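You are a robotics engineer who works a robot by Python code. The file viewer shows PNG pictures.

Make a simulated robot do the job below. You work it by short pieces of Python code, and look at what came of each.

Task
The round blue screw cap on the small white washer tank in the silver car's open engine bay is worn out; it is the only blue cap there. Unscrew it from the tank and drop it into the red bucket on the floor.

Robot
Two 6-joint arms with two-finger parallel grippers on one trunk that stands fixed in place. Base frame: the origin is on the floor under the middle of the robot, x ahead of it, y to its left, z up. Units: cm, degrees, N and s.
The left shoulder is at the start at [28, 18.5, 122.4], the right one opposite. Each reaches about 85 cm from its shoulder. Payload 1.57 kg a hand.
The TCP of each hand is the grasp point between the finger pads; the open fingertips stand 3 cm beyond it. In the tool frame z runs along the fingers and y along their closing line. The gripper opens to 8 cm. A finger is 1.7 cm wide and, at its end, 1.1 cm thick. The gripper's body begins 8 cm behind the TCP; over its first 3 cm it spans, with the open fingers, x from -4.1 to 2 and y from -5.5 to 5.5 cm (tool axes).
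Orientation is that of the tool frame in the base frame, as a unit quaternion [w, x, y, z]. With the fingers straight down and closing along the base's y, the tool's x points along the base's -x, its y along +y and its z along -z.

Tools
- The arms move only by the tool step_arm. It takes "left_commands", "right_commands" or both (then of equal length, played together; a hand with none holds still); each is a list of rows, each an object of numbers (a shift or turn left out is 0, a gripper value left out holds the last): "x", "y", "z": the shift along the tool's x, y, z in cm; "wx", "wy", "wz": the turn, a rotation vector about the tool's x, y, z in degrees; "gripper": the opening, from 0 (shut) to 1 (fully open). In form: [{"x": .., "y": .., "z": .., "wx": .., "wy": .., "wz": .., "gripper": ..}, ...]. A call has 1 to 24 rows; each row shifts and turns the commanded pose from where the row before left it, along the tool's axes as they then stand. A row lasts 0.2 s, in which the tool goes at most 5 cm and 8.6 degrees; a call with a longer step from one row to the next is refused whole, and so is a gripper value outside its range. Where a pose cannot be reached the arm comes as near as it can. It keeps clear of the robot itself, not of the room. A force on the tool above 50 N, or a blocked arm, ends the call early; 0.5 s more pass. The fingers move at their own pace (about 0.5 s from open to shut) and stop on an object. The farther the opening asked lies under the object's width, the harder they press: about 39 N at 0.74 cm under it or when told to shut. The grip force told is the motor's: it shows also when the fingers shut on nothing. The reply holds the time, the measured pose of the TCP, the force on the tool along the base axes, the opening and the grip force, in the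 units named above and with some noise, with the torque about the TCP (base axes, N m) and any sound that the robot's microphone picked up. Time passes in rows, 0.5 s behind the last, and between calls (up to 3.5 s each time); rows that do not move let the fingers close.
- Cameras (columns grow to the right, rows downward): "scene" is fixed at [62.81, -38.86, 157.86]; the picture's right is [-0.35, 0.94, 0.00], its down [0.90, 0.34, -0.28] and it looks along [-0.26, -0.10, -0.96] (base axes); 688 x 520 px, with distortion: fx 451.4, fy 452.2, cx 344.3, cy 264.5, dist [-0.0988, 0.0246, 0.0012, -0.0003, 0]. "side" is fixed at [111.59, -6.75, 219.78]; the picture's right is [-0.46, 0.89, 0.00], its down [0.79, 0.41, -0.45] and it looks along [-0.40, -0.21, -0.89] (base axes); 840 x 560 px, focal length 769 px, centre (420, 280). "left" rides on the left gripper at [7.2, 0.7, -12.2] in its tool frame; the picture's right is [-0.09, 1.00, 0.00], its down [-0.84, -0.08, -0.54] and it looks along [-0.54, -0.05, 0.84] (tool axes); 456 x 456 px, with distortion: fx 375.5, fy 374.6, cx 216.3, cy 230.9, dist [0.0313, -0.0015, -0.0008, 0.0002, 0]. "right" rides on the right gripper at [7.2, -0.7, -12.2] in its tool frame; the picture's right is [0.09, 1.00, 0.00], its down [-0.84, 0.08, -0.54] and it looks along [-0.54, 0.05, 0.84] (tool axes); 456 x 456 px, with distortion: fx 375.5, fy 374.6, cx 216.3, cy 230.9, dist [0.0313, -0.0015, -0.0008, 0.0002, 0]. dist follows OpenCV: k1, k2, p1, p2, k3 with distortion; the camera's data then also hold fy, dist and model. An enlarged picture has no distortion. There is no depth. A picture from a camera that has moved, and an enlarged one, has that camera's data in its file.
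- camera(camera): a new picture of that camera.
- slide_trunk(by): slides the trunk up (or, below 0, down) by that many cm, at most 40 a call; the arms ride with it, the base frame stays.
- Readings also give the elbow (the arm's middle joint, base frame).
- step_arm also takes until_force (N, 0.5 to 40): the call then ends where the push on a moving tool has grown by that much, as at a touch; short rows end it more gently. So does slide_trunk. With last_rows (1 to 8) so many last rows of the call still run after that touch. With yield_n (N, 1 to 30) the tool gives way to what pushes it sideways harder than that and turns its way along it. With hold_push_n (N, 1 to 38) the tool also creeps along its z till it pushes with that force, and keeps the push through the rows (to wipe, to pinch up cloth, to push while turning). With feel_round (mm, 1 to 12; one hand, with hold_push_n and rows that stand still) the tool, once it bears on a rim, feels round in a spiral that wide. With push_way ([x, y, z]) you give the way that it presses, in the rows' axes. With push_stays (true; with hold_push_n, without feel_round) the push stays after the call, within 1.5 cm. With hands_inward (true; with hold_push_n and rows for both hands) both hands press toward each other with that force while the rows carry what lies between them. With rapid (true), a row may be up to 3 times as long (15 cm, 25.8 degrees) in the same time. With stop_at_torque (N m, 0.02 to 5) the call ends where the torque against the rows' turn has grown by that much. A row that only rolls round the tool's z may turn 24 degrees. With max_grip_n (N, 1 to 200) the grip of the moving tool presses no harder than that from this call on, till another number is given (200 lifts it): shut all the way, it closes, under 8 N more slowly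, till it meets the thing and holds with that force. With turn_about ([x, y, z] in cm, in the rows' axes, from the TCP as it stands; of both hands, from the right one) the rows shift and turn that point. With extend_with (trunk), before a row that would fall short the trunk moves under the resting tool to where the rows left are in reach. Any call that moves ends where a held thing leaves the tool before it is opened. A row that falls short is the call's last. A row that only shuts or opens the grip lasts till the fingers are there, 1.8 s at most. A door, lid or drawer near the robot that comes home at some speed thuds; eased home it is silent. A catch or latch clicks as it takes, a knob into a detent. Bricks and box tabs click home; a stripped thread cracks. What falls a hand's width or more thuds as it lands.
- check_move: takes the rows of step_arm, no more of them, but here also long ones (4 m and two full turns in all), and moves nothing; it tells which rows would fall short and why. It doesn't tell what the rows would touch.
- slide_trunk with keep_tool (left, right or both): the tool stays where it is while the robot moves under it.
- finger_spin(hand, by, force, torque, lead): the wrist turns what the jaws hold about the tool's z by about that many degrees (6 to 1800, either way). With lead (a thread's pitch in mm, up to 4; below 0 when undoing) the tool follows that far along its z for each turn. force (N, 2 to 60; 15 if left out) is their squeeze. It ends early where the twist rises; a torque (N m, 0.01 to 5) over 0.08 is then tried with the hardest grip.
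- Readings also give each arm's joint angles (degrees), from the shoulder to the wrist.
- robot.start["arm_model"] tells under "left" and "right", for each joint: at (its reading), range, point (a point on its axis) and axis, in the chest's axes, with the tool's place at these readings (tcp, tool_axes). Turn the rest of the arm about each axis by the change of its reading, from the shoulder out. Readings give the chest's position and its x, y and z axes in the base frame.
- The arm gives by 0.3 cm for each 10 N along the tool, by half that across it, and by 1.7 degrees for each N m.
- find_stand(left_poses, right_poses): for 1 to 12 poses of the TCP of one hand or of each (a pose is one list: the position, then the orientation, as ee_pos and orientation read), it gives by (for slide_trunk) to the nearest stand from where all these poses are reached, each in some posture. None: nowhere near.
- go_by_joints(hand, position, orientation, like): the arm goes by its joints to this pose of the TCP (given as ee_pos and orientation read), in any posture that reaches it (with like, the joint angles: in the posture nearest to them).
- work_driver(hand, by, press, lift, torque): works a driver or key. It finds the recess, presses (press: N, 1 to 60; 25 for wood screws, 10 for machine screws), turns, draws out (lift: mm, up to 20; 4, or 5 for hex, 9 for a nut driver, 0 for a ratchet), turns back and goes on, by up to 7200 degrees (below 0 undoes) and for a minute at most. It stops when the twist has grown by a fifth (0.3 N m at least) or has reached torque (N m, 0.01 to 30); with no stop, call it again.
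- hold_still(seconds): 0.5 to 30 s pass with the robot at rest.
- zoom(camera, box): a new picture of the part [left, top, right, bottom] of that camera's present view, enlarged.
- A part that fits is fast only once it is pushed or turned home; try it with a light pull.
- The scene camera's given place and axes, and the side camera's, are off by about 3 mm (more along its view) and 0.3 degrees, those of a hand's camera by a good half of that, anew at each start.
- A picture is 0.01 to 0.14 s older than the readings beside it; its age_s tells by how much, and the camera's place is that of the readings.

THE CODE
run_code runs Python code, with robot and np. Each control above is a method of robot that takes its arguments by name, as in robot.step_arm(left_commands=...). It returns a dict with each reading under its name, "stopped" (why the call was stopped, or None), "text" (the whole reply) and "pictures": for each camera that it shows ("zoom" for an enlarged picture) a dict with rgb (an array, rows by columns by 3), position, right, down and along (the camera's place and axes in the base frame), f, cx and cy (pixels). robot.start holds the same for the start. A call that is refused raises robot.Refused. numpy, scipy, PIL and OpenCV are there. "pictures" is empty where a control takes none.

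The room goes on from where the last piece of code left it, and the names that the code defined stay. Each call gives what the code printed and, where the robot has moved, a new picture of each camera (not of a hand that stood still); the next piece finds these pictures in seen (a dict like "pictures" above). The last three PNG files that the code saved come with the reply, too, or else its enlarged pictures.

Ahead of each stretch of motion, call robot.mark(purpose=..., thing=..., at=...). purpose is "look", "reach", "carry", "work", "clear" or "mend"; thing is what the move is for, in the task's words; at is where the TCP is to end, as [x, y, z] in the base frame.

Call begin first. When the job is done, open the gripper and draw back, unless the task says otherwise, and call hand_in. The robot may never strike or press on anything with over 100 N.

Request:
begin()

```text
The code runs in /workdir/runs/start0.
time_s: 0.0
left_ee_pos: [46.85, -2.04, 85.81]
left_orientation: [0.0, 0.001, 1.0, 0.0]
left_contact_force: [-0.4, -1.0, -0.4]
left_torque: [0.0, 0.02, 0.02]
left_finger_gap: 7.97
left_grasp_force: 0.1
left_joint angles: [-47.5, 56.3, 0.0, 133.3, 0.3, -9.6, 47.2]
left_elbow: [47.9, -3.15, 137.52]
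right_ee_pos: [28.85, -56.53, 86.25]
right_orientation: [0.0, 0.0, 1.0, 0.0]
right_contact_force: [-1.0, -1.0, 0.9]
right_torque: [0.02, -0.02, -0.04]
right_finger_gap: 8.02
right_grasp_force: 0.1
right_joint angles: [88.8, 57.8, 0.0, 112.6, -0.1, 9.6, -88.7]
right_elbow: [28.7, -48.17, 136.52]
trunk travel left (down, up): [-81.9, 17.1]
chest position: [28.0, -0.0, 122.34]
chest axes: [[1.0, 0.0, -0.0001], [0.0, 1.0, 0.0001], [0.0001, -0.0001, 1.0]]
at 0 s; pictures: scene, right, left, side
```

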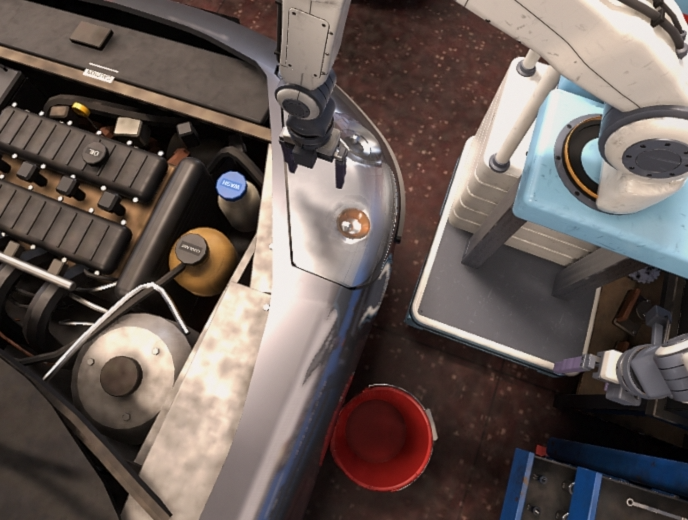

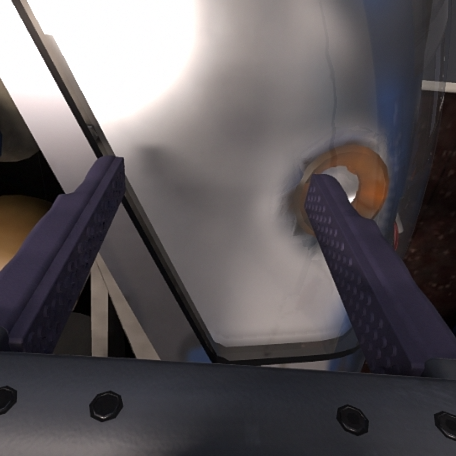

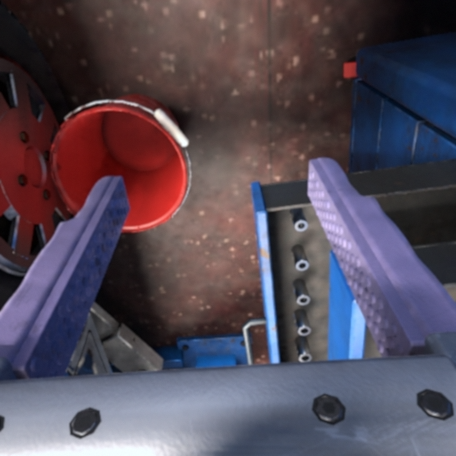

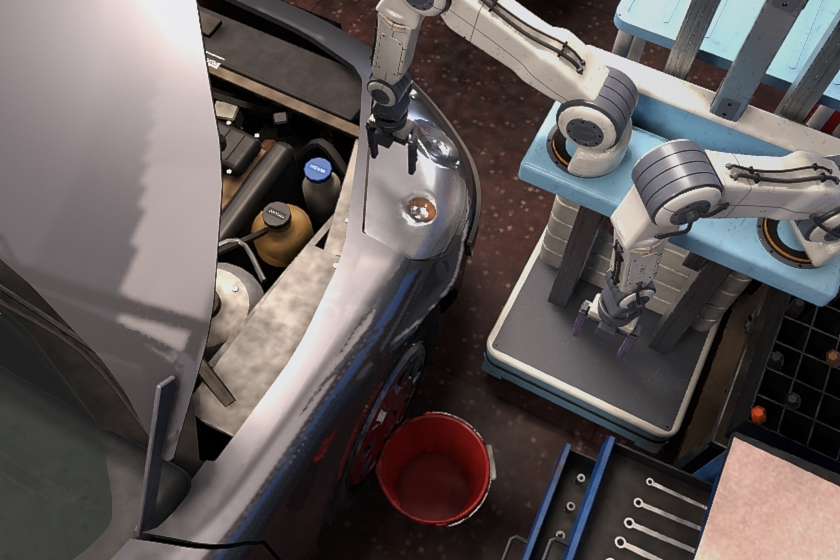

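```python
print(robot.start.keys())
for k,v in robot.start['pictures'].items():
    print(k,{a:b for a,b in v.items() if a!='rgb'})
print(robot.start['arm_model'])
z1=robot.zoom(camera='scene',box=[190,145,280,235])
z2=robot.zoom(camera='side',box=[275,130,365,220])
print(z1['text']);print(z2['text'])
for z in (z1,z2): print({a:(b if a!='rgb' else b.shape) for a,b in z['pictures']['zoom'].items()})
```

```text
dict_keys(['stopped', 'text', 'time_s', 'left_ee_pos', 'left_orientation', 'left_contact_force', 'left_torque', 'left_finger_gap', 'left_grasp_force', 'left_joint angles', 'left_elbow', 'right_ee_pos', 'right_orientation', 'right_contact_force', 'right_torque', 'right_finger_gap', 'right_grasp_force', 'right_joint angles', 'right_elbow', 'trunk travel left (down, up)', 'chest position', 'chest axes', 'pictures', 'arm_model'])
scene {'position': array([ 62.81, -38.86, 157.86]), 'right': array([-0.3486,  0.9373,  0.    ]), 'down': array([ 0.9008,  0.335 , -0.2764]), 'along': array([-0.2591, -0.0964, -0.961 ]), 'f': 451.4, 'cx': 344.3, 'cy': 264.5, 'fy': 452.2, 'dist': array([-0.0988,  0.0246,  0.0012, -0.0003,  0.    ]), 'model': 'radial', 'age_s': 0.042}
right {'position': array([ 21.64, -57.32,  98.4 ]), 'right': array([-0.0909,  0.9958, -0.    ]), 'down': array([0.8371, 0.0765, 0.5418]), 'along': array([ 0.5395,  0.0492, -0.8405]), 'f': 375.5, 'cx': 216.3, 'cy': 230.9, 'fy': 374.6, 'dist': array([ 0.0313, -0.0015, -0.0008,  0.0002,  0.    ]), 'model': 'radial', 'age_s': 0.029}
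left {'position': array([39.64, -1.36, 97.87]), 'right': array([0.0914, 0.9958, 0.002 ]), 'down': array([ 0.8372, -0.0779,  0.5413]), 'along': array([ 0.5391, -0.0478, -0.8408]), 'f': 375.5, 'cx': 216.3, 'cy': 230.9, 'fy': 374.6, 'dist': array([ 0.0313, -0.0015, -0.0008,  0.0002,  0.    ]), 'model': 'radial', 'age_s': 0.041}
side {'position': array([111.59,  -6.75, 219.78]), 'right': array([-0.462 ,  0.8869,  0.    ]), 'down': array([ 0.7907,  0.4119, -0.453 ]), 'along': array([-0.4017, -0.2093, -0.8915]), 'f': 769.3, 'cx': 420.0, 'cy': 280.0, 'age_s': 0.023}
{'left': {'at': [-47.51, 56.32, 0.0, 133.29, 0.3, -9.61, 47.2], 'range': [[-112.0, 112.0], [-18.0, 155.0], [0.0, 0.0], [2.0, 147.0], [-164.0, 164.0], [-115.0, 115.0], [-172.0, 172.0]], 'point': [[-0.01, 18.51, -9.99], [-0.01, 18.51, 0.01], [5.53, 12.46, 5.48], [19.79, -3.1, 15.28], [21.1, -4.53, 5.5], [18.87, -2.09, -14.04], [18.87, -2.09, -21.04]], 'axis': [[-0.0001, 0.0001, 1.0], [0.7374, 0.6755, 0.0], [0.0, 0.0, 0.0], [0.7374, 0.6755, 0.0], [0.1127, -0.123, 0.986], [0.7339, 0.6793, 0.0008], [-0.0006, -0.0005, 1.0]], 'slides': [False, False, False, False, False, False, False], 'tcp': [18.88, -2.08, -36.54], 'tool_axes': [[-1.0, 0.0002, -0.0006], [0.0002, 1.0, 0.0005], [0.0006, 0.0005, -1.0]]}, 'right': {'at': [88.8, 57.77, 0.0, 112.59, -0.14, 9.65, -88.66], 'range': [[-112.0, 112.0], [-18.0, 155.0], [0.0, 0.0], [2.0, 147.0], [-164.0, 164.0], [-115.0, 115.0], [-172.0, 172.0]], 'point': [[-0.01, -18.49, -9.99], [-0.01, -18.49, 0.01], [0.17, -26.82, 5.27], [0.61, -48.17, 14.54], [0.72, -53.23, 5.94], [0.79, -56.55, -13.6], [0.79, -56.55, -20.6]], 'axis': [[0.0001, -0.0001, -1.0], [0.9998, 0.0209, 0.0001], [0.0, 0.0, 0.0], [0.9998, 0.0209, 0.0001], [0.0036, -0.1675, -0.9859], [0.9997, 0.0234, -0.0004], [-0.0004, 0.0001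, -1.0]], 'slides': [False, False, False, False, False, False, False], 'tcp': [0.78, -56.55, -36.1], 'tool_axes': [[-1.0, -0.0001, 0.0004], [-0.0001, 1.0, 0.0001], [-0.0004, 0.0001, -1.0]]}}
5.60 times; it has an f, cx and cy of its own
6.22 times; it has an f, cx and cy of its own
{'position': array([ 62.81, -38.86, 157.86]), 'right': array([-0.3486,  0.9373,  0.    ]), 'down': array([ 0.9008,  0.335 , -0.2764]), 'along': array([-0.2591, -0.0964, -0.961 ]), 'f': 2529.0, 'cx': 964.8, 'cy': 681.4, 'age_s': 0.042, 'rgb': (516, 688, 3)}
{'position': array([111.59,  -6.75, 219.78]), 'right': array([-0.462 ,  0.8869,  0.    ]), 'down': array([ 0.7907,  0.4119, -0.453 ]), 'along': array([-0.4017, -0.2093, -0.8915]), 'f': 4786.7, 'cx': 1042.2, 'cy': 933.3, 'age_s': 0.023, 'rgb': (560, 840, 3)}
at 0 s; pictures: 002_zoom.png, 003_zoom.png
```

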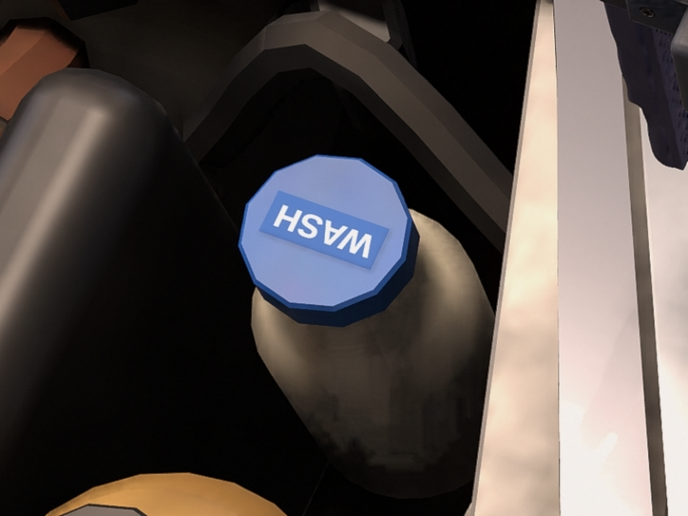

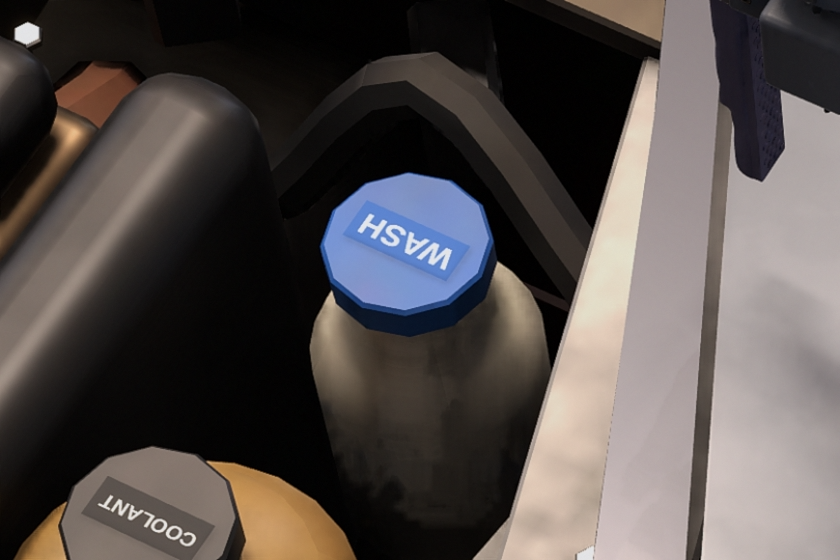

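```python
import cv2
from PIL import Image
def ray(p,u,v):
    if 'dist' in p:
        K=np.array([[p['f'],0,p['cx']],[0,p.get('fy',p['f']),p['cy']],[0,0,1]])
        x,y=cv2.undistortPoints(np.array([[[u,v]]],float),K,np.array(p['dist']))[0,0]
    else:
        x=(u-p['cx'])/p['f'];y=(v-p['cy'])/p['f']
    d=p['along']+x*p['right']+y*p['down']
    return np.array(p['position']),d/np.linalg.norm(d)
def tri(*rs):
    A=np.zeros((3,3));b=np.zeros(3)
    for o,d in rs:
        M=np.eye(3)-np.outer(d,d);A+=M;b+=M@o
    X=np.linalg.solve(A,b)
    return X.round(2),[round(float(np.linalg.norm(np.cross(X-o,d))),2) for o,d in rs]
def proj(p,X):
    d=np.array(X,float)-p['position'];x=d@p['right']/(d@p['along']);y=d@p['down']/(d@p['along'])
    if 'dist' in p:
        k1,k2,p1,p2,k3=p['dist'];r2=x*x+y*y;s=1+k1*r2+k2*r2*r2
        x,y=x*s+2*p1*x*y+p2*(r2+2*x*x),y*s+p1*(r2+2*y*y)+2*p2*x*y
    return np.array([p['cx']+p['f']*x,p['cy']+p.get('fy',p['f'])*y])
def atz(p,u,v,z):
    o,d=ray(p,u,v);return (o+d*(z-o[2])/d[2]).round(2)
A=z1['pictures']['zoom'];B=z2['pictures']['zoom']
print('center',tri(ray(A,324,231),ray(B,406,243)))
for a,b in [((279,190),(364,199)),((390,229),(470,248)),((371,271),(449,283)),((259,231),(343,235))]:
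    print(tri(ray(A,*a),ray(B,*b)))
S=robot.start['pictures']
print('coolant',tri(ray(S['scene'],190,248),ray(S['side'],277,213)))
print('lamp',tri(ray(S['scene'],353,224),ray(S['side'],421,210),ray(S['right'],338,187)))
z3=robot.zoom(camera='scene',box=[315,370,455,505])
z4=robot.zoom(camera='side',box=[360,400,510,540])
z5=robot.zoom(camera='left',box=[30,80,210,250])
```

```text
center (array([ 34.13, -72.8 ,  78.92]), [0.13, 0.13])
(array([ 33.43, -74.8 ,  79.35]), [0.03, 0.03])
(array([ 33.23, -70.72,  78.84]), [0.15, 0.15])
(array([ 34.93, -70.61,  78.95]), [0.19, 0.19])
(array([ 35.  , -74.8 ,  79.18]), [0.09, 0.09])
coolant (array([ 48.9 , -73.72,  80.95]), [0.14, 0.14])
lamp (array([ 31.95, -48.3 ,  76.  ]), [0.52, 0.49, 0.08])
at 0 s; pictures: 004_zoom.png, 005_zoom.png, 006_zoom.png
```

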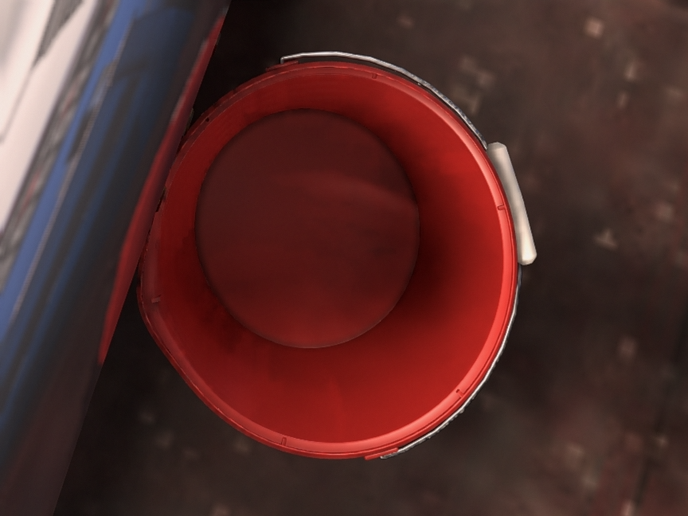

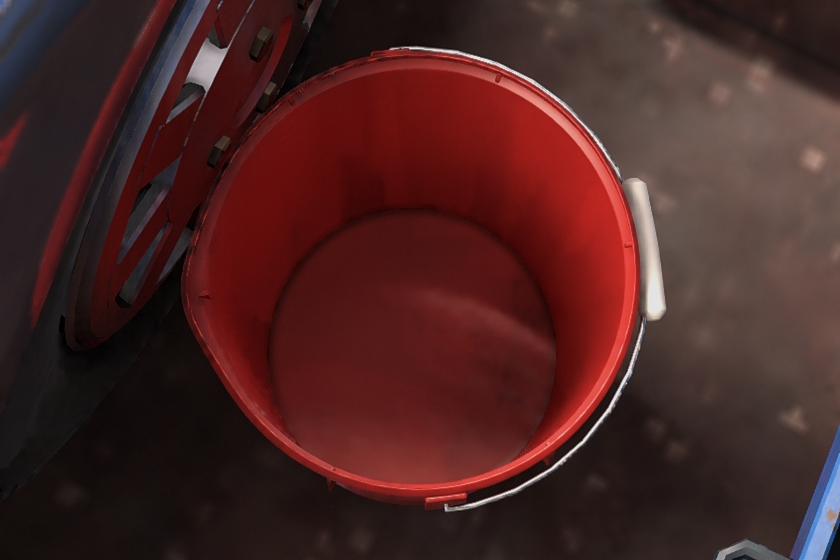

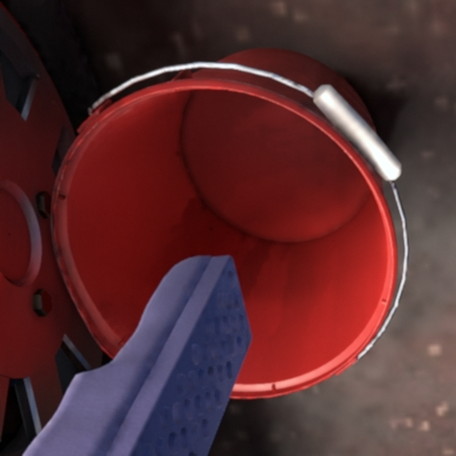

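```python
C=z3['pictures']['zoom'];D=z4['pictures']['zoom'];E=z5['pictures']['zoom']
print('rim notch',tri(ray(C,501,207),ray(D,628,245)), tri(ray(C,374,75),ray(D,498,77)),tri(ray(C,156,300),ray(D,205,295)))
print('handle',tri(ray(C,495,146),ray(D,632,183),ray(E,321,93)),tri(ray(C,528,261),ray(D,655,316),ray(E,394,173)))
print('bottom',tri(ray(C,308,229),ray(D,413,348)))
def circ(P):
    P=np.array(P)[:,:2];M=np.c_[2*P,np.ones(len(P))];s=np.linalg.lstsq(M,(P**2).sum(1),rcond=None)[0]
    r=np.sqrt(s[2]+s[0]**2+s[1]**2);return s[:2].round(2),round(r,2),np.std(np.linalg.norm(P-s[:2],axis=1)).round(2)
for z in (24,26,28,30):
    print(z,circ([atz(C,*q,z) for q in [(330,62),(450,108),(517,260),(470,392),(330,458),(220,418),(200,125)]]),
      circ([atz(D,*q,z) for q in [(420,53),(560,105),(638,260),(585,420),(420,501),(280,448),(250,135)]]),
      circ([atz(E,*q,z) for q in [(200,79),(320,125),(395,250),(360,350),(270,395),(80,310),(52,215),(100,120)]]))
print('cap',circ([atz(A,*q,79) for q in [(316,155),(361,159),(396,183),(412,222),(406,262),(376,294),(335,311),(289,307),(254,283),(238,245),(246,204),(275,171)]]))
print('cap',circ([atz(B,*q,79) for q in [(410,173),(453,181),(484,205),(494,241),(483,277),(451,305),(405,315),(361,309),(331,283),(321,247),(333,210),(366,183)]]))
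print('lower',tri(ray(A,341,327),ray(B,410,337)),tri(ray(A,298,323),ray(B,366,330)),tri(ray(A,382,310),ray(B,454,325)))
print('upper',tri(ray(A,335,311),ray(B,405,315)),tri(ray(A,289,307),ray(B,361,309)),tri(ray(A,376,294),ray(B,451,305)))
Image.fromarray(S['scene']['rgb']).resize((1376,1040),Image.LANCZOS).save('sc.png')
Image.fromarray(S['side']['rgb']).resize((1680,1120),Image.LANCZOS).save('si.png')
```

```text
rim notch (array([ 62.55, -13.77,  27.33]), [0.36, 0.36]) (array([ 56.85, -25.77,  28.04]), [0.41, 0.41]) (array([ 77.6, -35.7,  28.1]), [0.36, 0.36])
handle (array([ 58.38, -14.92,  24.62]), [0.49, 0.5, 0.53]) (array([ 65.3 , -10.12,  24.5 ]), [0.55, 0.45, 0.36])
bottom (array([ 70.15, -24.73,   5.14]), [0.45, 0.45])
24 (array([ 70.53, -24.43]), np.float64(14.09), np.float64(0.16)) (array([ 68.98, -24.76]), np.float64(14.04), np.float64(0.12)) (array([ 71.15, -24.83]), np.float64(14.16), np.float64(0.14))
26 (array([ 70.42, -24.65]), np.float64(13.88), np.float64(0.16)) (array([ 69.42, -24.57]), np.float64(13.9), np.float64(0.12)) (array([ 70.29, -24.19]), np.float64(13.78), np.float64(0.14))
28 (array([ 70.3 , -24.86]), np.float64(13.67), np.float64(0.16)) (array([ 69.85, -24.39]), np.float64(13.76), np.float64(0.12)) (array([ 69.44, -23.56]), np.float64(13.4), np.float64(0.13))
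30 (array([ 70.19, -25.08]), np.float64(13.46), np.float64(0.16)) (array([ 70.29, -24.21]), np.float64(13.62), np.float64(0.12)) (array([ 68.59, -22.92]), np.float64(13.01), np.float64(0.13))
cap (array([ 34.19, -72.84]), np.float64(2.98), np.float64(0.02))
cap (array([ 34.18, -72.56]), np.float64(3.1), np.float64(0.03))
lower (array([ 36.61, -71.44,  77.19]), [0.17, 0.17]) (array([ 36.89, -73.09,  76.85]), [0.12, 0.12]) (array([ 35.63, -70.2 ,  77.52]), [0.21, 0.21])
upper (array([ 36.57, -71.41,  78.5 ]), [0.11, 0.11]) (array([ 36.86, -73.11,  78.11]), [0.11, 0.11]) (array([ 35.54, -70.21,  78.64]), [0.2, 0.2])
at 0 s; pictures: sc.png, si.png
```

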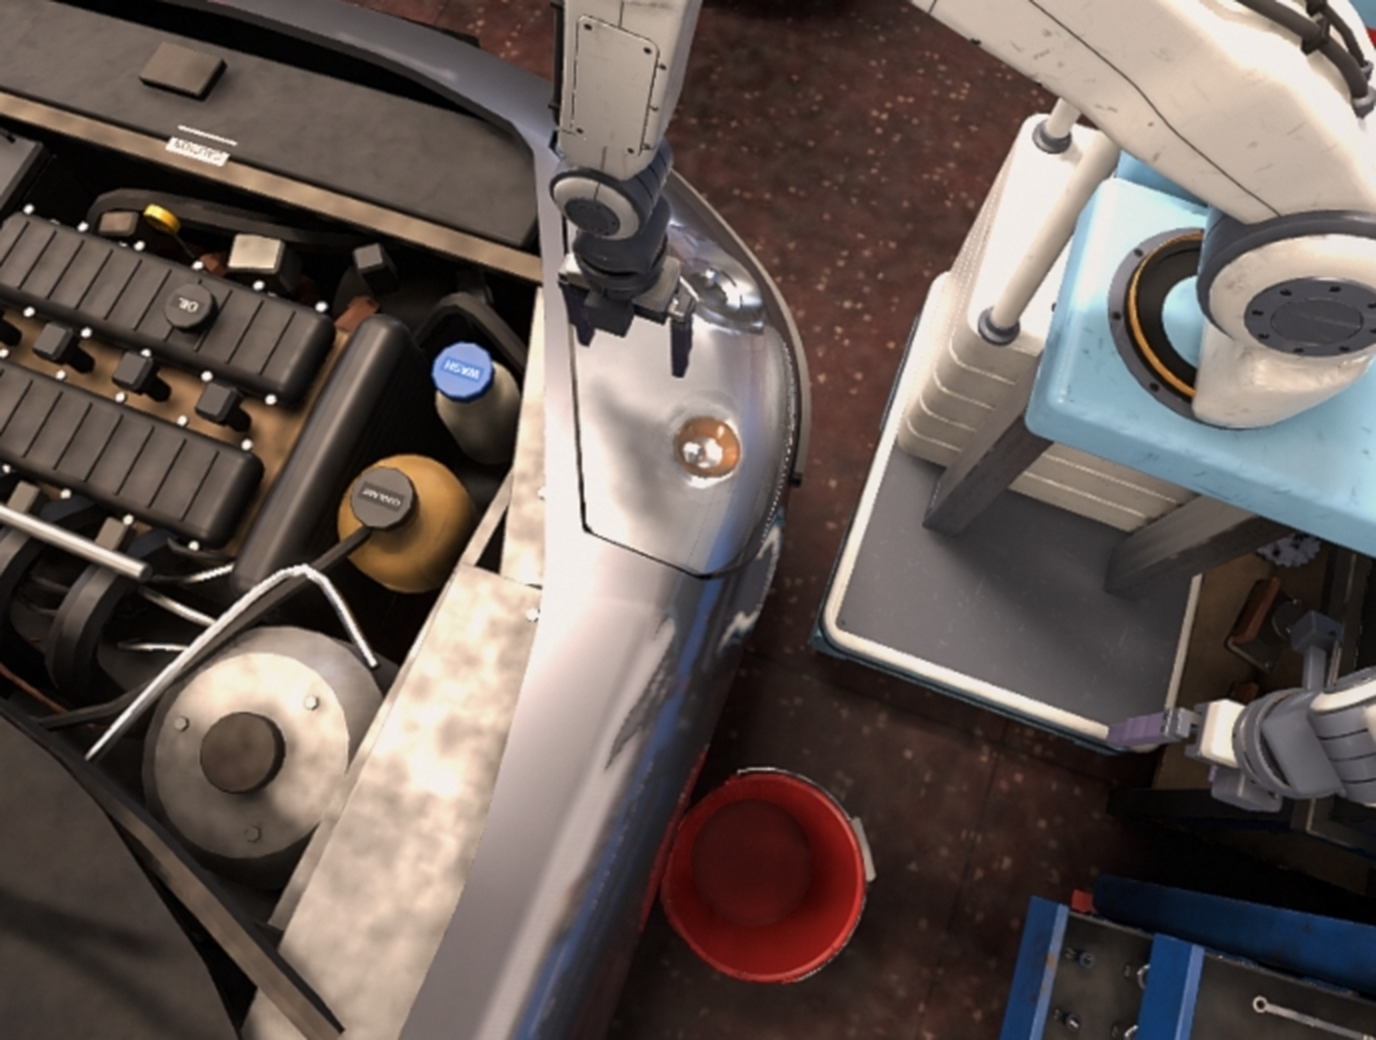

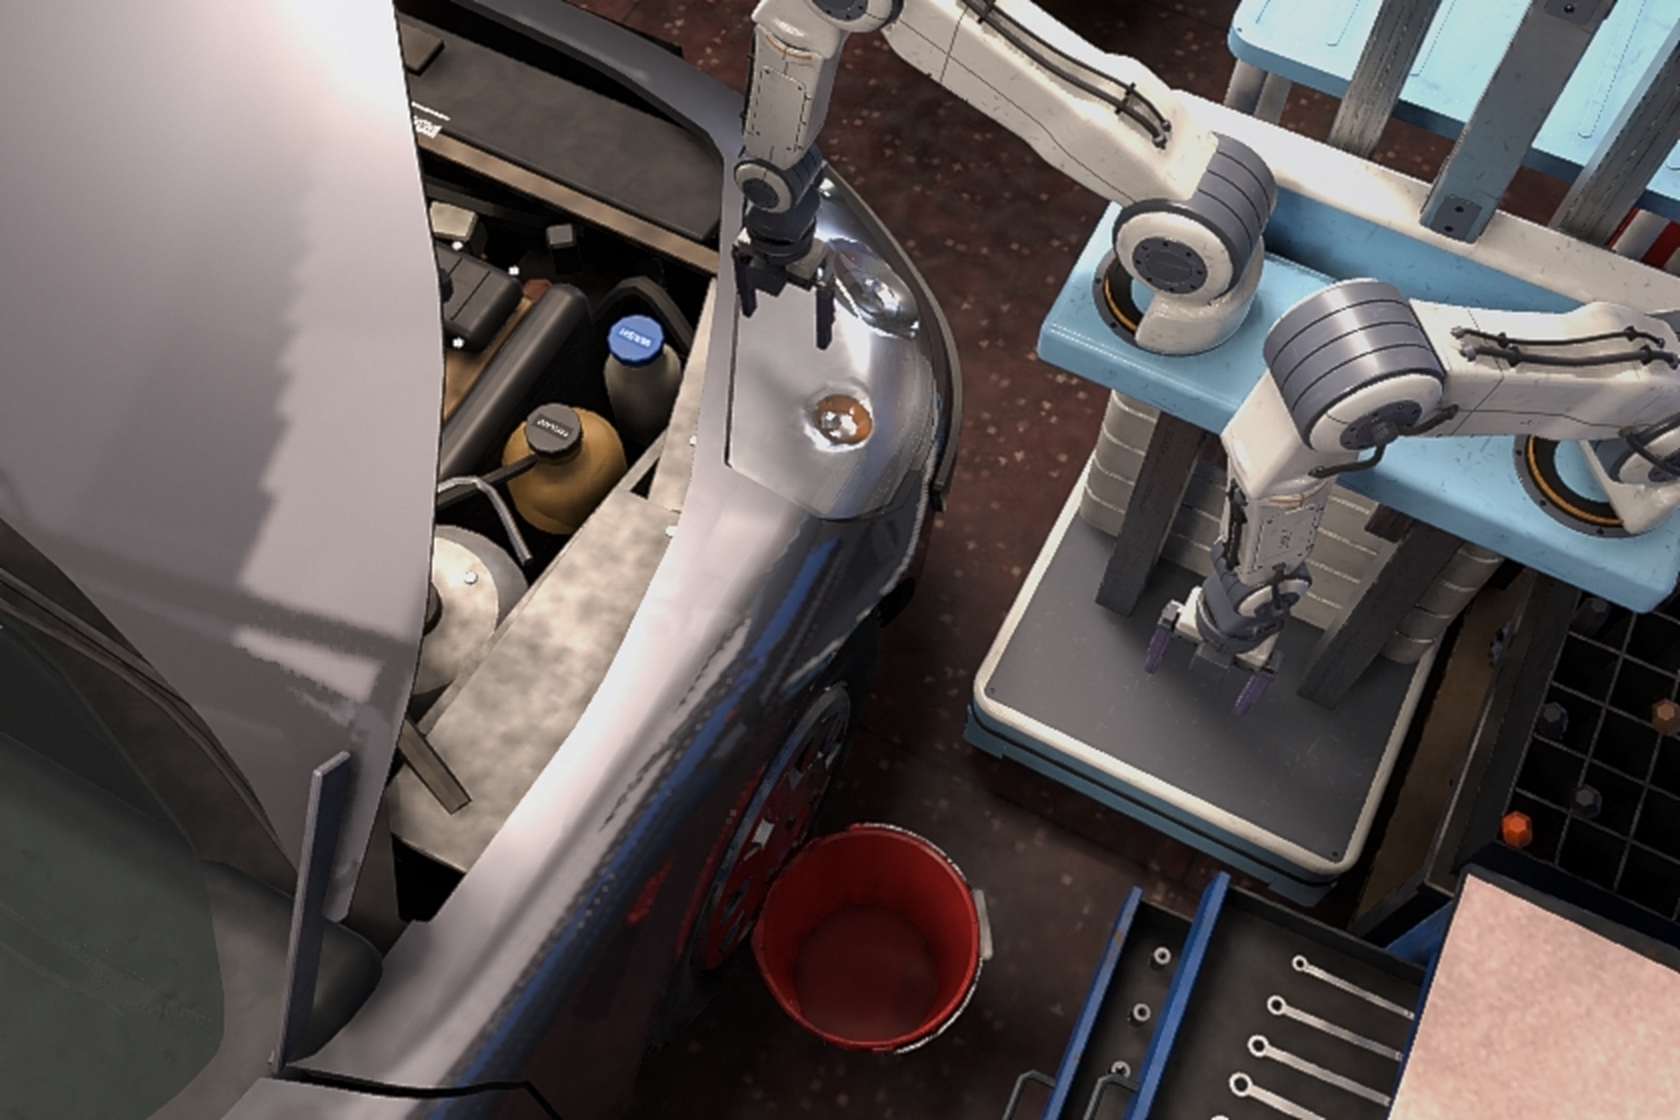

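```python
sc,si,rc=S['scene'],S['side'],S['right']
print('lamp corner',tri(ray(sc,293,265),ray(si,364,231),ray(rc,219,360)))
print('bolt1',tri(ray(sc,271,246),ray(si,346.5,220)),'bolt2',tri(ray(sc,266,307),ray(si,335,265.5)))
for z in (80,100,120,140): print(z,proj(si,[34.2,-72.8,z]).round(),proj(sc,[34.2,-72.8,z]).round())
# hood edge: rays of the side camera along the hood's edge against the edge seen in scene
for u,v in [(180,440),(197,380),(211,320),(218,250)]:
    print((u,v),[(atz(si,u,v,z).round().tolist(),proj(sc,atz(si,u,v,z)).round().tolist()) for z in (100,110,120,130,140)])
from scipy.spatial.transform import Rotation as R
def Rq(q): return R.from_quat([q[1],q[2],q[3],q[0]])
def rows_path(p0,r0,pts,rots=None,grips=None):
    rows=[];p=np.array(p0,float);r=r0
    for i,q in enumerate(pts):
        rn=r if rots is None else rots[i]
        d=r.inv().apply(np.array(q)-p);w=(r.inv()*rn).as_rotvec(degrees=True)
        row=dict(zip(['x','y','z','wx','wy','wz'],[float(a) for a in (*d,*w)]))
        if grips is not None: row['gripper']=float(grips[i])
        rows.append(row);p=np.array(q,float);r=rn
    return rows
down=Rq([0,0,1,0])
print(robot.check_move(right_commands=rows_path(robot.start['right_ee_pos'],down,[[31,-62,90],[34.15,-72.75,88],[34.15,-72.75,80],[34.15,-72.75,95],[55,-45,97],[70,-24.5,85],[70,-24.5,65],[70,-24.5,58]]))['text'])
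print(robot.find_stand(right_poses=[[70,-24.5,33,0,0,1,0]])['text'])
z6=robot.zoom(camera='right',box=[0,0,228,228])
```

```text
lamp corner (array([ 44.6 , -55.13,  80.43]), [0.61, 0.54, 0.19])
bolt1 (array([ 43.03, -60.33,  79.63]), [0.19, 0.19]) bolt2 (array([ 53.83, -56.68,  80.18]), [0.12, 0.12])
80 [316. 166.] [230. 183.]
100 [304. 107.] [199. 123.]
120 [289.  32.] [145.  21.]
140 [269. -66.] [  26. -204.]
(180, 440) [([100.0, -55.0, 100.0], [95.0, 652.0]), ([101.0, -51.0, 110.0], [69.0, 745.0]), ([102.0, -47.0, 120.0], [5.0, 944.0]), ([103.0, -43.0, 130.0], [-479.0, 2201.0]), ([104.0, -39.0, 140.0], [-50572.0, 146481.0])]
(197, 380) [([91.0, -59.0, 100.0], [104.0, 557.0]), ([93.0, -54.0, 110.0], [83.0, 629.0]), ([94.0, -50.0, 120.0], [45.0, 754.0]), ([96.0, -46.0, 130.0], [-110.0, 1156.0]), ([98.0, -41.0, 140.0], [-7445.0, 19312.0])]
(211, 320) [([81.0, -63.0, 100.0], [110.0, 461.0]), ([83.0, -58.0, 110.0], [91.0, 519.0]), ([86.0, -54.0, 120.0], [59.0, 611.0]), ([89.0, -49.0, 130.0], [-13.0, 803.0]), ([91.0, -44.0, 140.0], [-1188.0, 3236.0])]
(218, 250) [([69.0, -70.0, 100.0], [107.0, 351.0]), ([72.0, -64.0, 110.0], [87.0, 392.0]), ([76.0, -59.0, 120.0], [56.0, 457.0]), ([80.0, -54.0, 130.0], [-1.0, 575.0]), ([83.0, -49.0, 140.0], [-231.0, 978.0])]
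every row is in reach
by: -40.0
at 0 s; pictures: scene, side, 009_zoom.png
```

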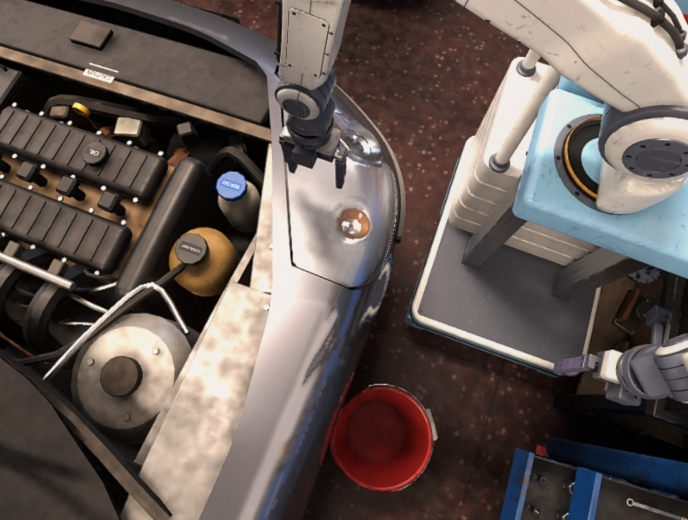

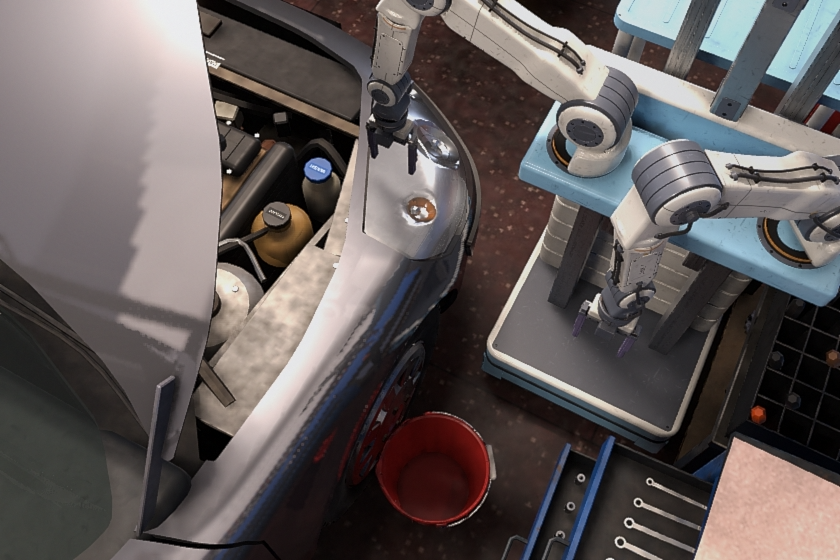

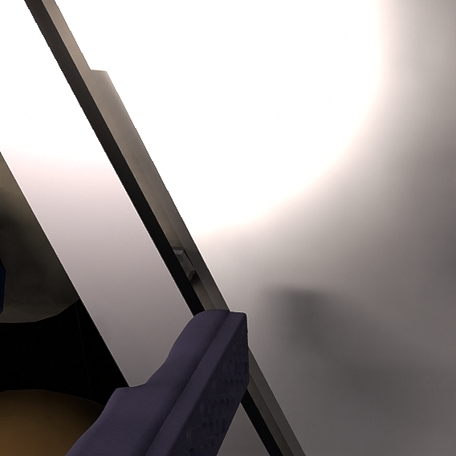

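```python
V=np.array([atz(A,*q,79) for q in [(316,155),(361,159),(396,183),(412,222),(406,262),(376,294),(335,311),(289,307),(254,283),(238,245),(246,204),(275,171)]])
ang=np.arctan2(V[:,1]+72.84,V[:,0]-34.19);va=np.degrees(np.angle(np.exp(12j*ang).mean()))/12
print('vertex angle',va)
def bez(P,n,ease=True):
    from math import comb
    P=np.array(P,float);k=len(P)-1
    t=np.linspace(0,1,400);C_=sum(comb(k,i)*((1-t)**(k-i)*t**i)[:,None]*P[i] for i in range(k+1))
    s=np.r_[0,np.cumsum(np.linalg.norm(np.diff(C_,axis=0),axis=1))];s/=s[-1]
    u=np.arange(1,n+1)/n
    if ease:u=0.3*u+0.7*(3*u**2-2*u**3)
    return np.c_[[np.interp(u,s,C_[:,j]) for j in range(3)]].T,u
p0=np.array(robot.start['right_ee_pos']);goal=[34.17,-72.75,85]
pts,u=bez([p0,[30.5,-61.5,88.5],[34.17,-72.75,89.5],goal],8)
turn=45-va
rots=[down*R.from_rotvec([0,0,turn*a],degrees=True) for a in u]
rows=rows_path(p0,down,pts,rots)
print(robot.check_move(right_commands=rows)['text'])
robot.mark(purpose='reach',thing='blue screw cap',at=goal)
r=robot.step_arm(right_commands=rows);print(r['text'])
cmd_p=np.array(goal);cmd_r=rots[-1]
```

```text
vertex angle -0.3703882347189187
every row is in reach
time_s: 2.2
left_ee_pos: [46.85, -2.05, 85.8]
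left_orientation: [0.0, 0.001, 1.0, 0.0]
left_contact_force: [-0.3, -0.1, -1.0]
left_torque: [0.0, -0.04, 0.03]
left_finger_gap: 7.97
left_grasp_force: 0.1
left_joint angles: [-47.5, 56.3, 0.0, 133.3, 0.3, -9.6, 47.2]
left_elbow: [47.9, -3.15, 137.52]
right_ee_pos: [34.11, -72.76, 85.05]
right_orientation: [-0.001, 0.385, 0.923, 0.002]
right_contact_force: [0.1, -0.5, 0.1]
right_torque: [-0.02, 0.04, 0.04]
right_finger_gap: 8.02
right_grasp_force: 0.0
right_joint angles: [83.6, 75.7, 0.0, 62.9, 0.0, 41.7, -38.3]
right_elbow: [31.63, -50.75, 127.24]
right joints allow a turn about the tool's z of: [210.0, -130.0]
trunk travel left (down, up): [-81.9, 17.1]
chest position: [28.0, -0.0, 122.34]
chest axes: [[1.0, 0.0, -0.0001], [0.0, 1.0, 0.0001], [0.0001, -0.0001, 1.0]]
at 2 s; pictures: scene, right, side
```

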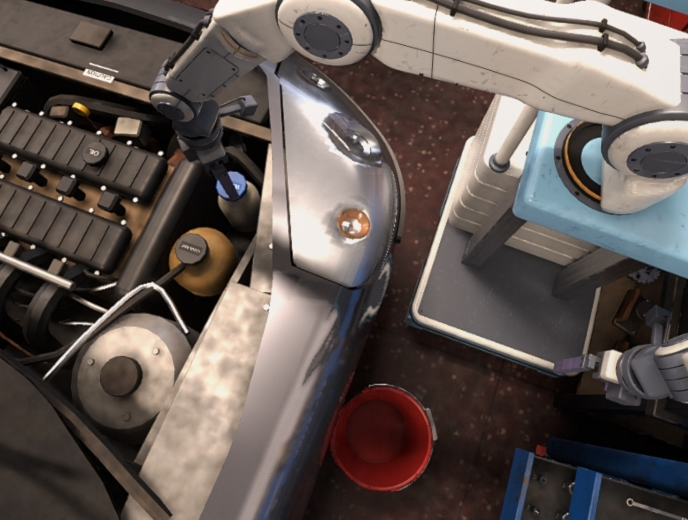

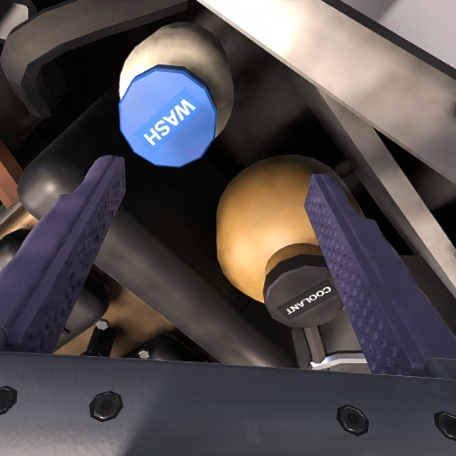

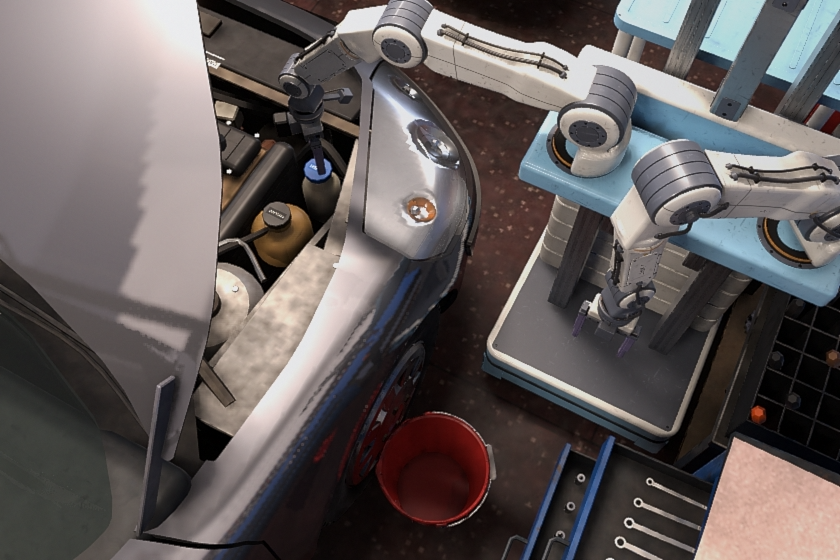

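```python
H=seen['right'];print({a:b for a,b in H.items() if a!='rgb'})
print(proj(H,[34.15,-72.75,79]))
print(tri(ray(A,324,231),ray(B,406,243),ray(H,168,120)))
print(tri(ray(A,324,231),ray(H,168,120)),tri(ray(B,406,243),ray(H,168,120)))
print('coolant',tri(ray(sc,190,248),ray(si,277,213),ray(H,308,299)))
print(ray(A,324,231)[1],ray(B,406,243)[1])
z7=robot.zoom(camera='right',box=[90,15,250,175])
```

```text
{'position': array([ 28.5 , -68.31,  97.09]), 'right': array([0.6444, 0.7647, 0.0038]), 'down': array([ 0.6425, -0.544 ,  0.5396]), 'along': array([ 0.4146, -0.3453, -0.8419]), 'f': 375.5, 'cx': 216.3, 'cy': 230.9, 'fy': 374.6, 'dist': array([ 0.0313, -0.0015, -0.0008,  0.0002,  0.    ]), 'model': 'radial', 'age_s': 0.03}
[219.78385649 157.92281143]
(array([ 31.91, -74.89,  74.15]), [0.49, 0.36, 0.17])
(array([ 31.98, -75.28,  73.06]), [0.18, 0.18]) (array([ 31.71, -74.7 ,  74.53]), [0.02, 0.02])
coolant (array([ 47.57, -75.55,  76.8 ]), [0.62, 0.49, 0.25])
[-0.31637399 -0.37593957 -0.87096322] [-0.44584161 -0.37936113 -0.81074681]
at 2 s; pictures: 014_zoom.png
```

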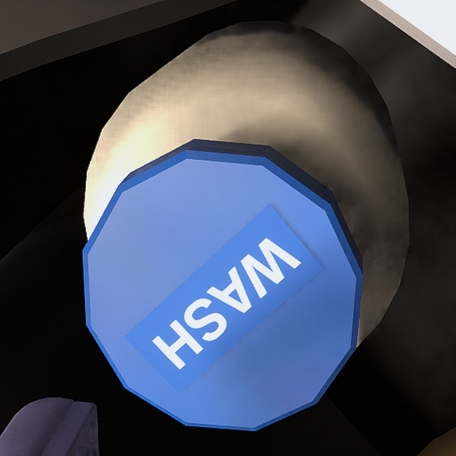

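```python
G=z7['pictures']['zoom']
Image.fromarray(G['rgb']).resize((1368,1368),Image.BICUBIC).save('g.png')
vg=[(186,151),(266,157),(331,204),(362,274),(356,346),(317,403),(255,431),(187,426),(127,391+0),(87,325),(82,251),(118,187)]
va_=[(316,155),(361,159),(396,183),(412,222),(406,262),(376,294),(335,311),(289,307),(254,283),(238,245),(246,204),(275,171)]
vb_=[(410,173),(453,181),(484,205),(494,241),(483,277),(451,305),(405,315),(361,309),(331,283),(321,247),(333,210),(366,183)]
for z in (72,73,73.5,74,75):
    print(z,circ([atz(G,*q,z) for q in vg]),circ([atz(A,*q,z) for q in va_]),circ([atz(B,*q,z) for q in vb_]))
z8=robot.zoom(camera='side',box=[270,110,380,230]);z9=robot.zoom(camera='scene',box=[175,130,285,240])
```

```text
72 (array([ 32.14, -75.44]), np.float64(3.32), np.float64(0.01)) (array([ 31.65, -75.85]), np.float64(3.24), np.float64(0.02)) (array([ 30.33, -75.83]), np.float64(3.25), np.float64(0.03))
73 (array([ 32.  , -75.16]), np.float64(3.18), np.float64(0.01)) (array([ 32.02, -75.42]), np.float64(3.2), np.float64(0.02)) (array([ 30.88, -75.36]), np.float64(3.23), np.float64(0.03))
73.5 (array([ 31.93, -75.01]), np.float64(3.12), np.float64(0.01)) (array([ 32.2, -75.2]), np.float64(3.19), np.float64(0.02)) (array([ 31.16, -75.13]), np.float64(3.22), np.float64(0.03))
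74 (array([ 31.86, -74.87]), np.float64(3.05), np.float64(0.01)) (array([ 32.38, -74.99]), np.float64(3.17), np.float64(0.02)) (array([ 31.43, -74.9 ]), np.float64(3.21), np.float64(0.03))
75 (array([ 31.71, -74.59]), np.float64(2.92), np.float64(0.01)) (array([ 32.74, -74.56]), np.float64(3.13), np.float64(0.02)) (array([ 31.98, -74.43]), np.float64(3.19), np.float64(0.03))
at 2 s; pictures: g.png
```

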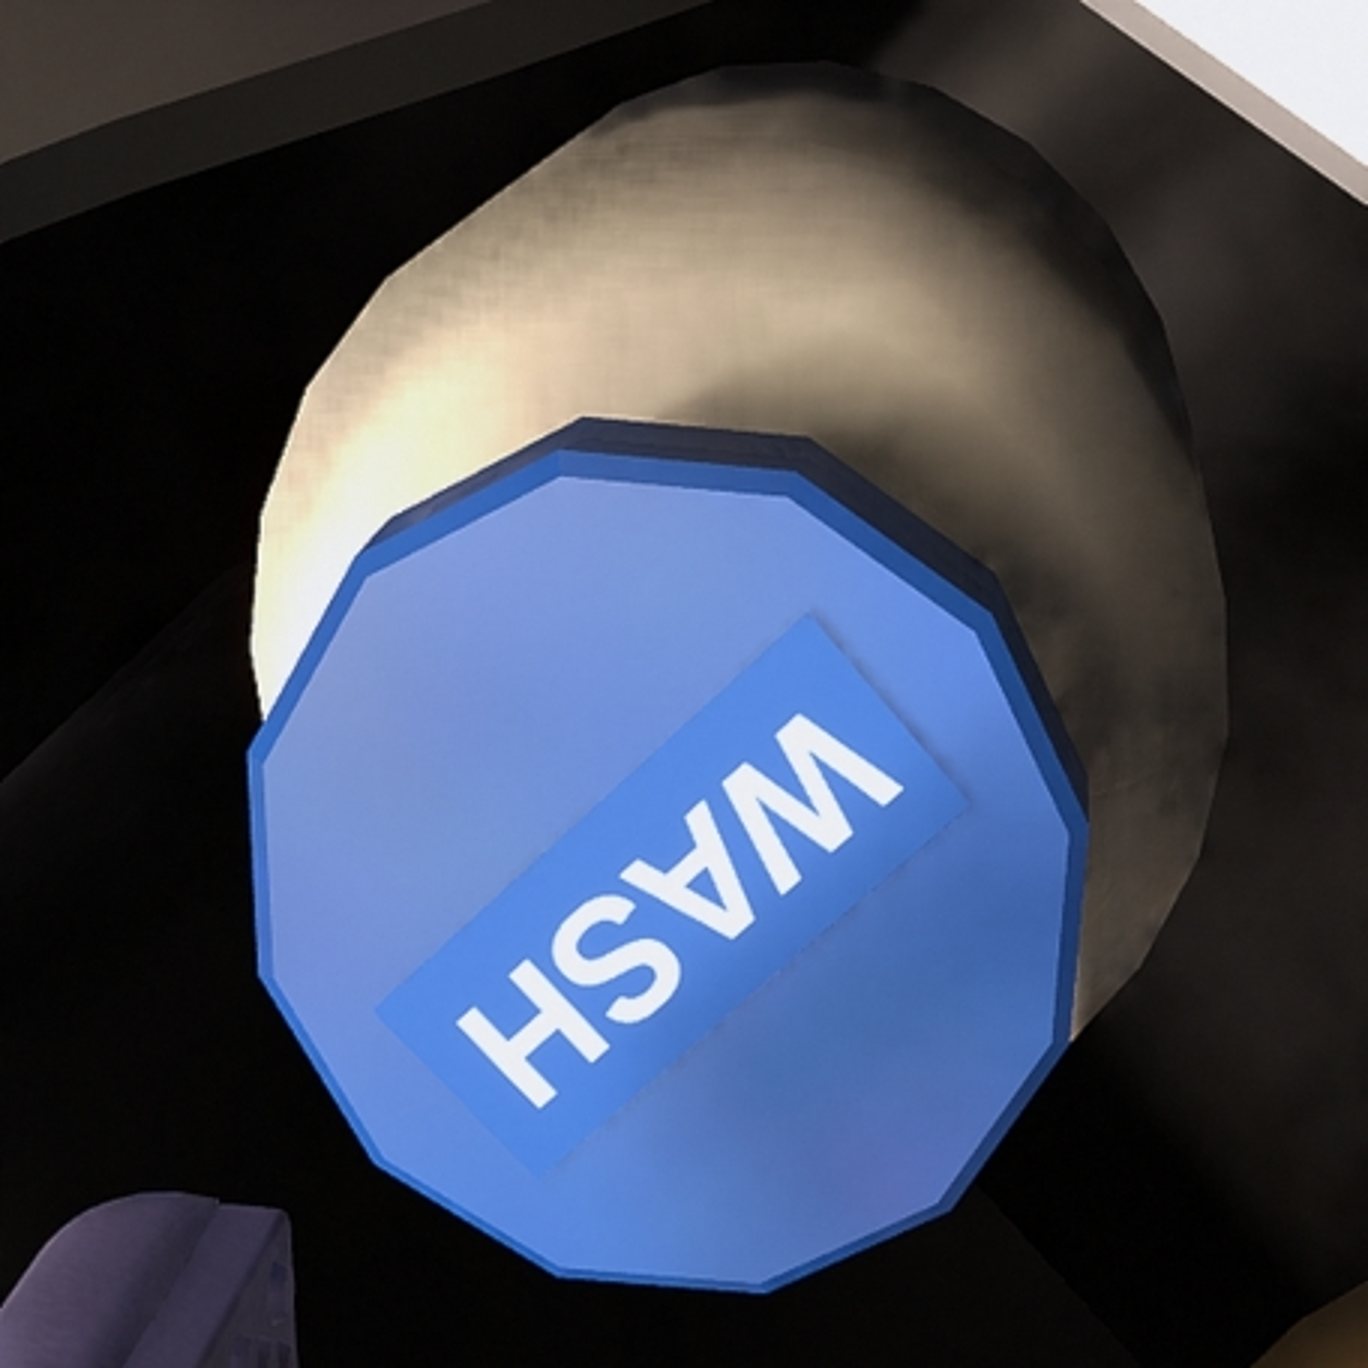

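```python
goal=[32.0,-75.2,78.0]
pts,u=bez([cmd_p,[32.3,-74.9,82.5],goal],4)
robot.mark(purpose='reach',thing='blue screw cap',at=goal)
r=robot.step_arm(right_commands=rows_path(cmd_p,cmd_r,pts));cmd_p=np.array(goal)
def show(r): print('\n'.join(l for l in r['text'].split('\n') if not l.startswith(('left_','chest axes'))), r['stopped'])
show(r)
z10=robot.zoom(camera='right',box=[120,70,320,270]);G2=z10['pictures']['zoom']
Image.fromarray(G2['rgb']).resize((1368,1368),Image.BICUBIC).save('g.png')
for z in (72,72.8,73.6): print(z,[(proj(G2,atz(G,*q,z))*3).round().tolist() for q in vg])
```

```text
time_s: 3.6
right_ee_pos: [31.94, -75.15, 78.06]
right_orientation: [-0.001, 0.385, 0.923, 0.002]
right_contact_force: [-0.4, 0.0, 0.5]
right_torque: [0.02, -0.02, -0.02]
right_finger_gap: 8.02
right_grasp_force: 0.1
right_joint angles: [86.1, 93.2, 0.0, 37.8, 0.0, 49.3, -40.7]
right_elbow: [30.51, -51.22, 116.94]
right joints allow a turn about the tool's z of: [210.0, -130.0]
trunk travel left (down, up): [-81.9, 17.1]
chest position: [28.0, -0.0, 122.34] None
72 [[581.0, 163.0], [833.0, 182.0], [1025.0, 325.0], [1103.0, 534.0], [1064.0, 745.0], [929.0, 908.0], [734.0, 988.0], [528.0, 973.0], [351.0, 874.0], [238.0, 684.0], [234.0, 465.0], [357.0, 273.0]]
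72.8 [[595.0, 171.0], [850.0, 189.0], [1044.0, 334.0], [1122.0, 546.0], [1082.0, 757.0], [945.0, 922.0], [748.0, 1002.0], [540.0, 986.0], [361.0, 887.0], [248.0, 696.0], [245.0, 476.0], [370.0, 282.0]]
73.6 [[611.0, 180.0], [869.0, 199.0], [1065.0, 345.0], [1143.0, 557.0], [1101.0, 771.0], [963.0, 936.0], [762.0, 1017.0], [551.0, 1002.0], [372.0, 902.0], [258.0, 708.0], [255.0, 486.0], [383.0, 291.0]]
at 4 s; pictures: scene, right, side, g.png
```

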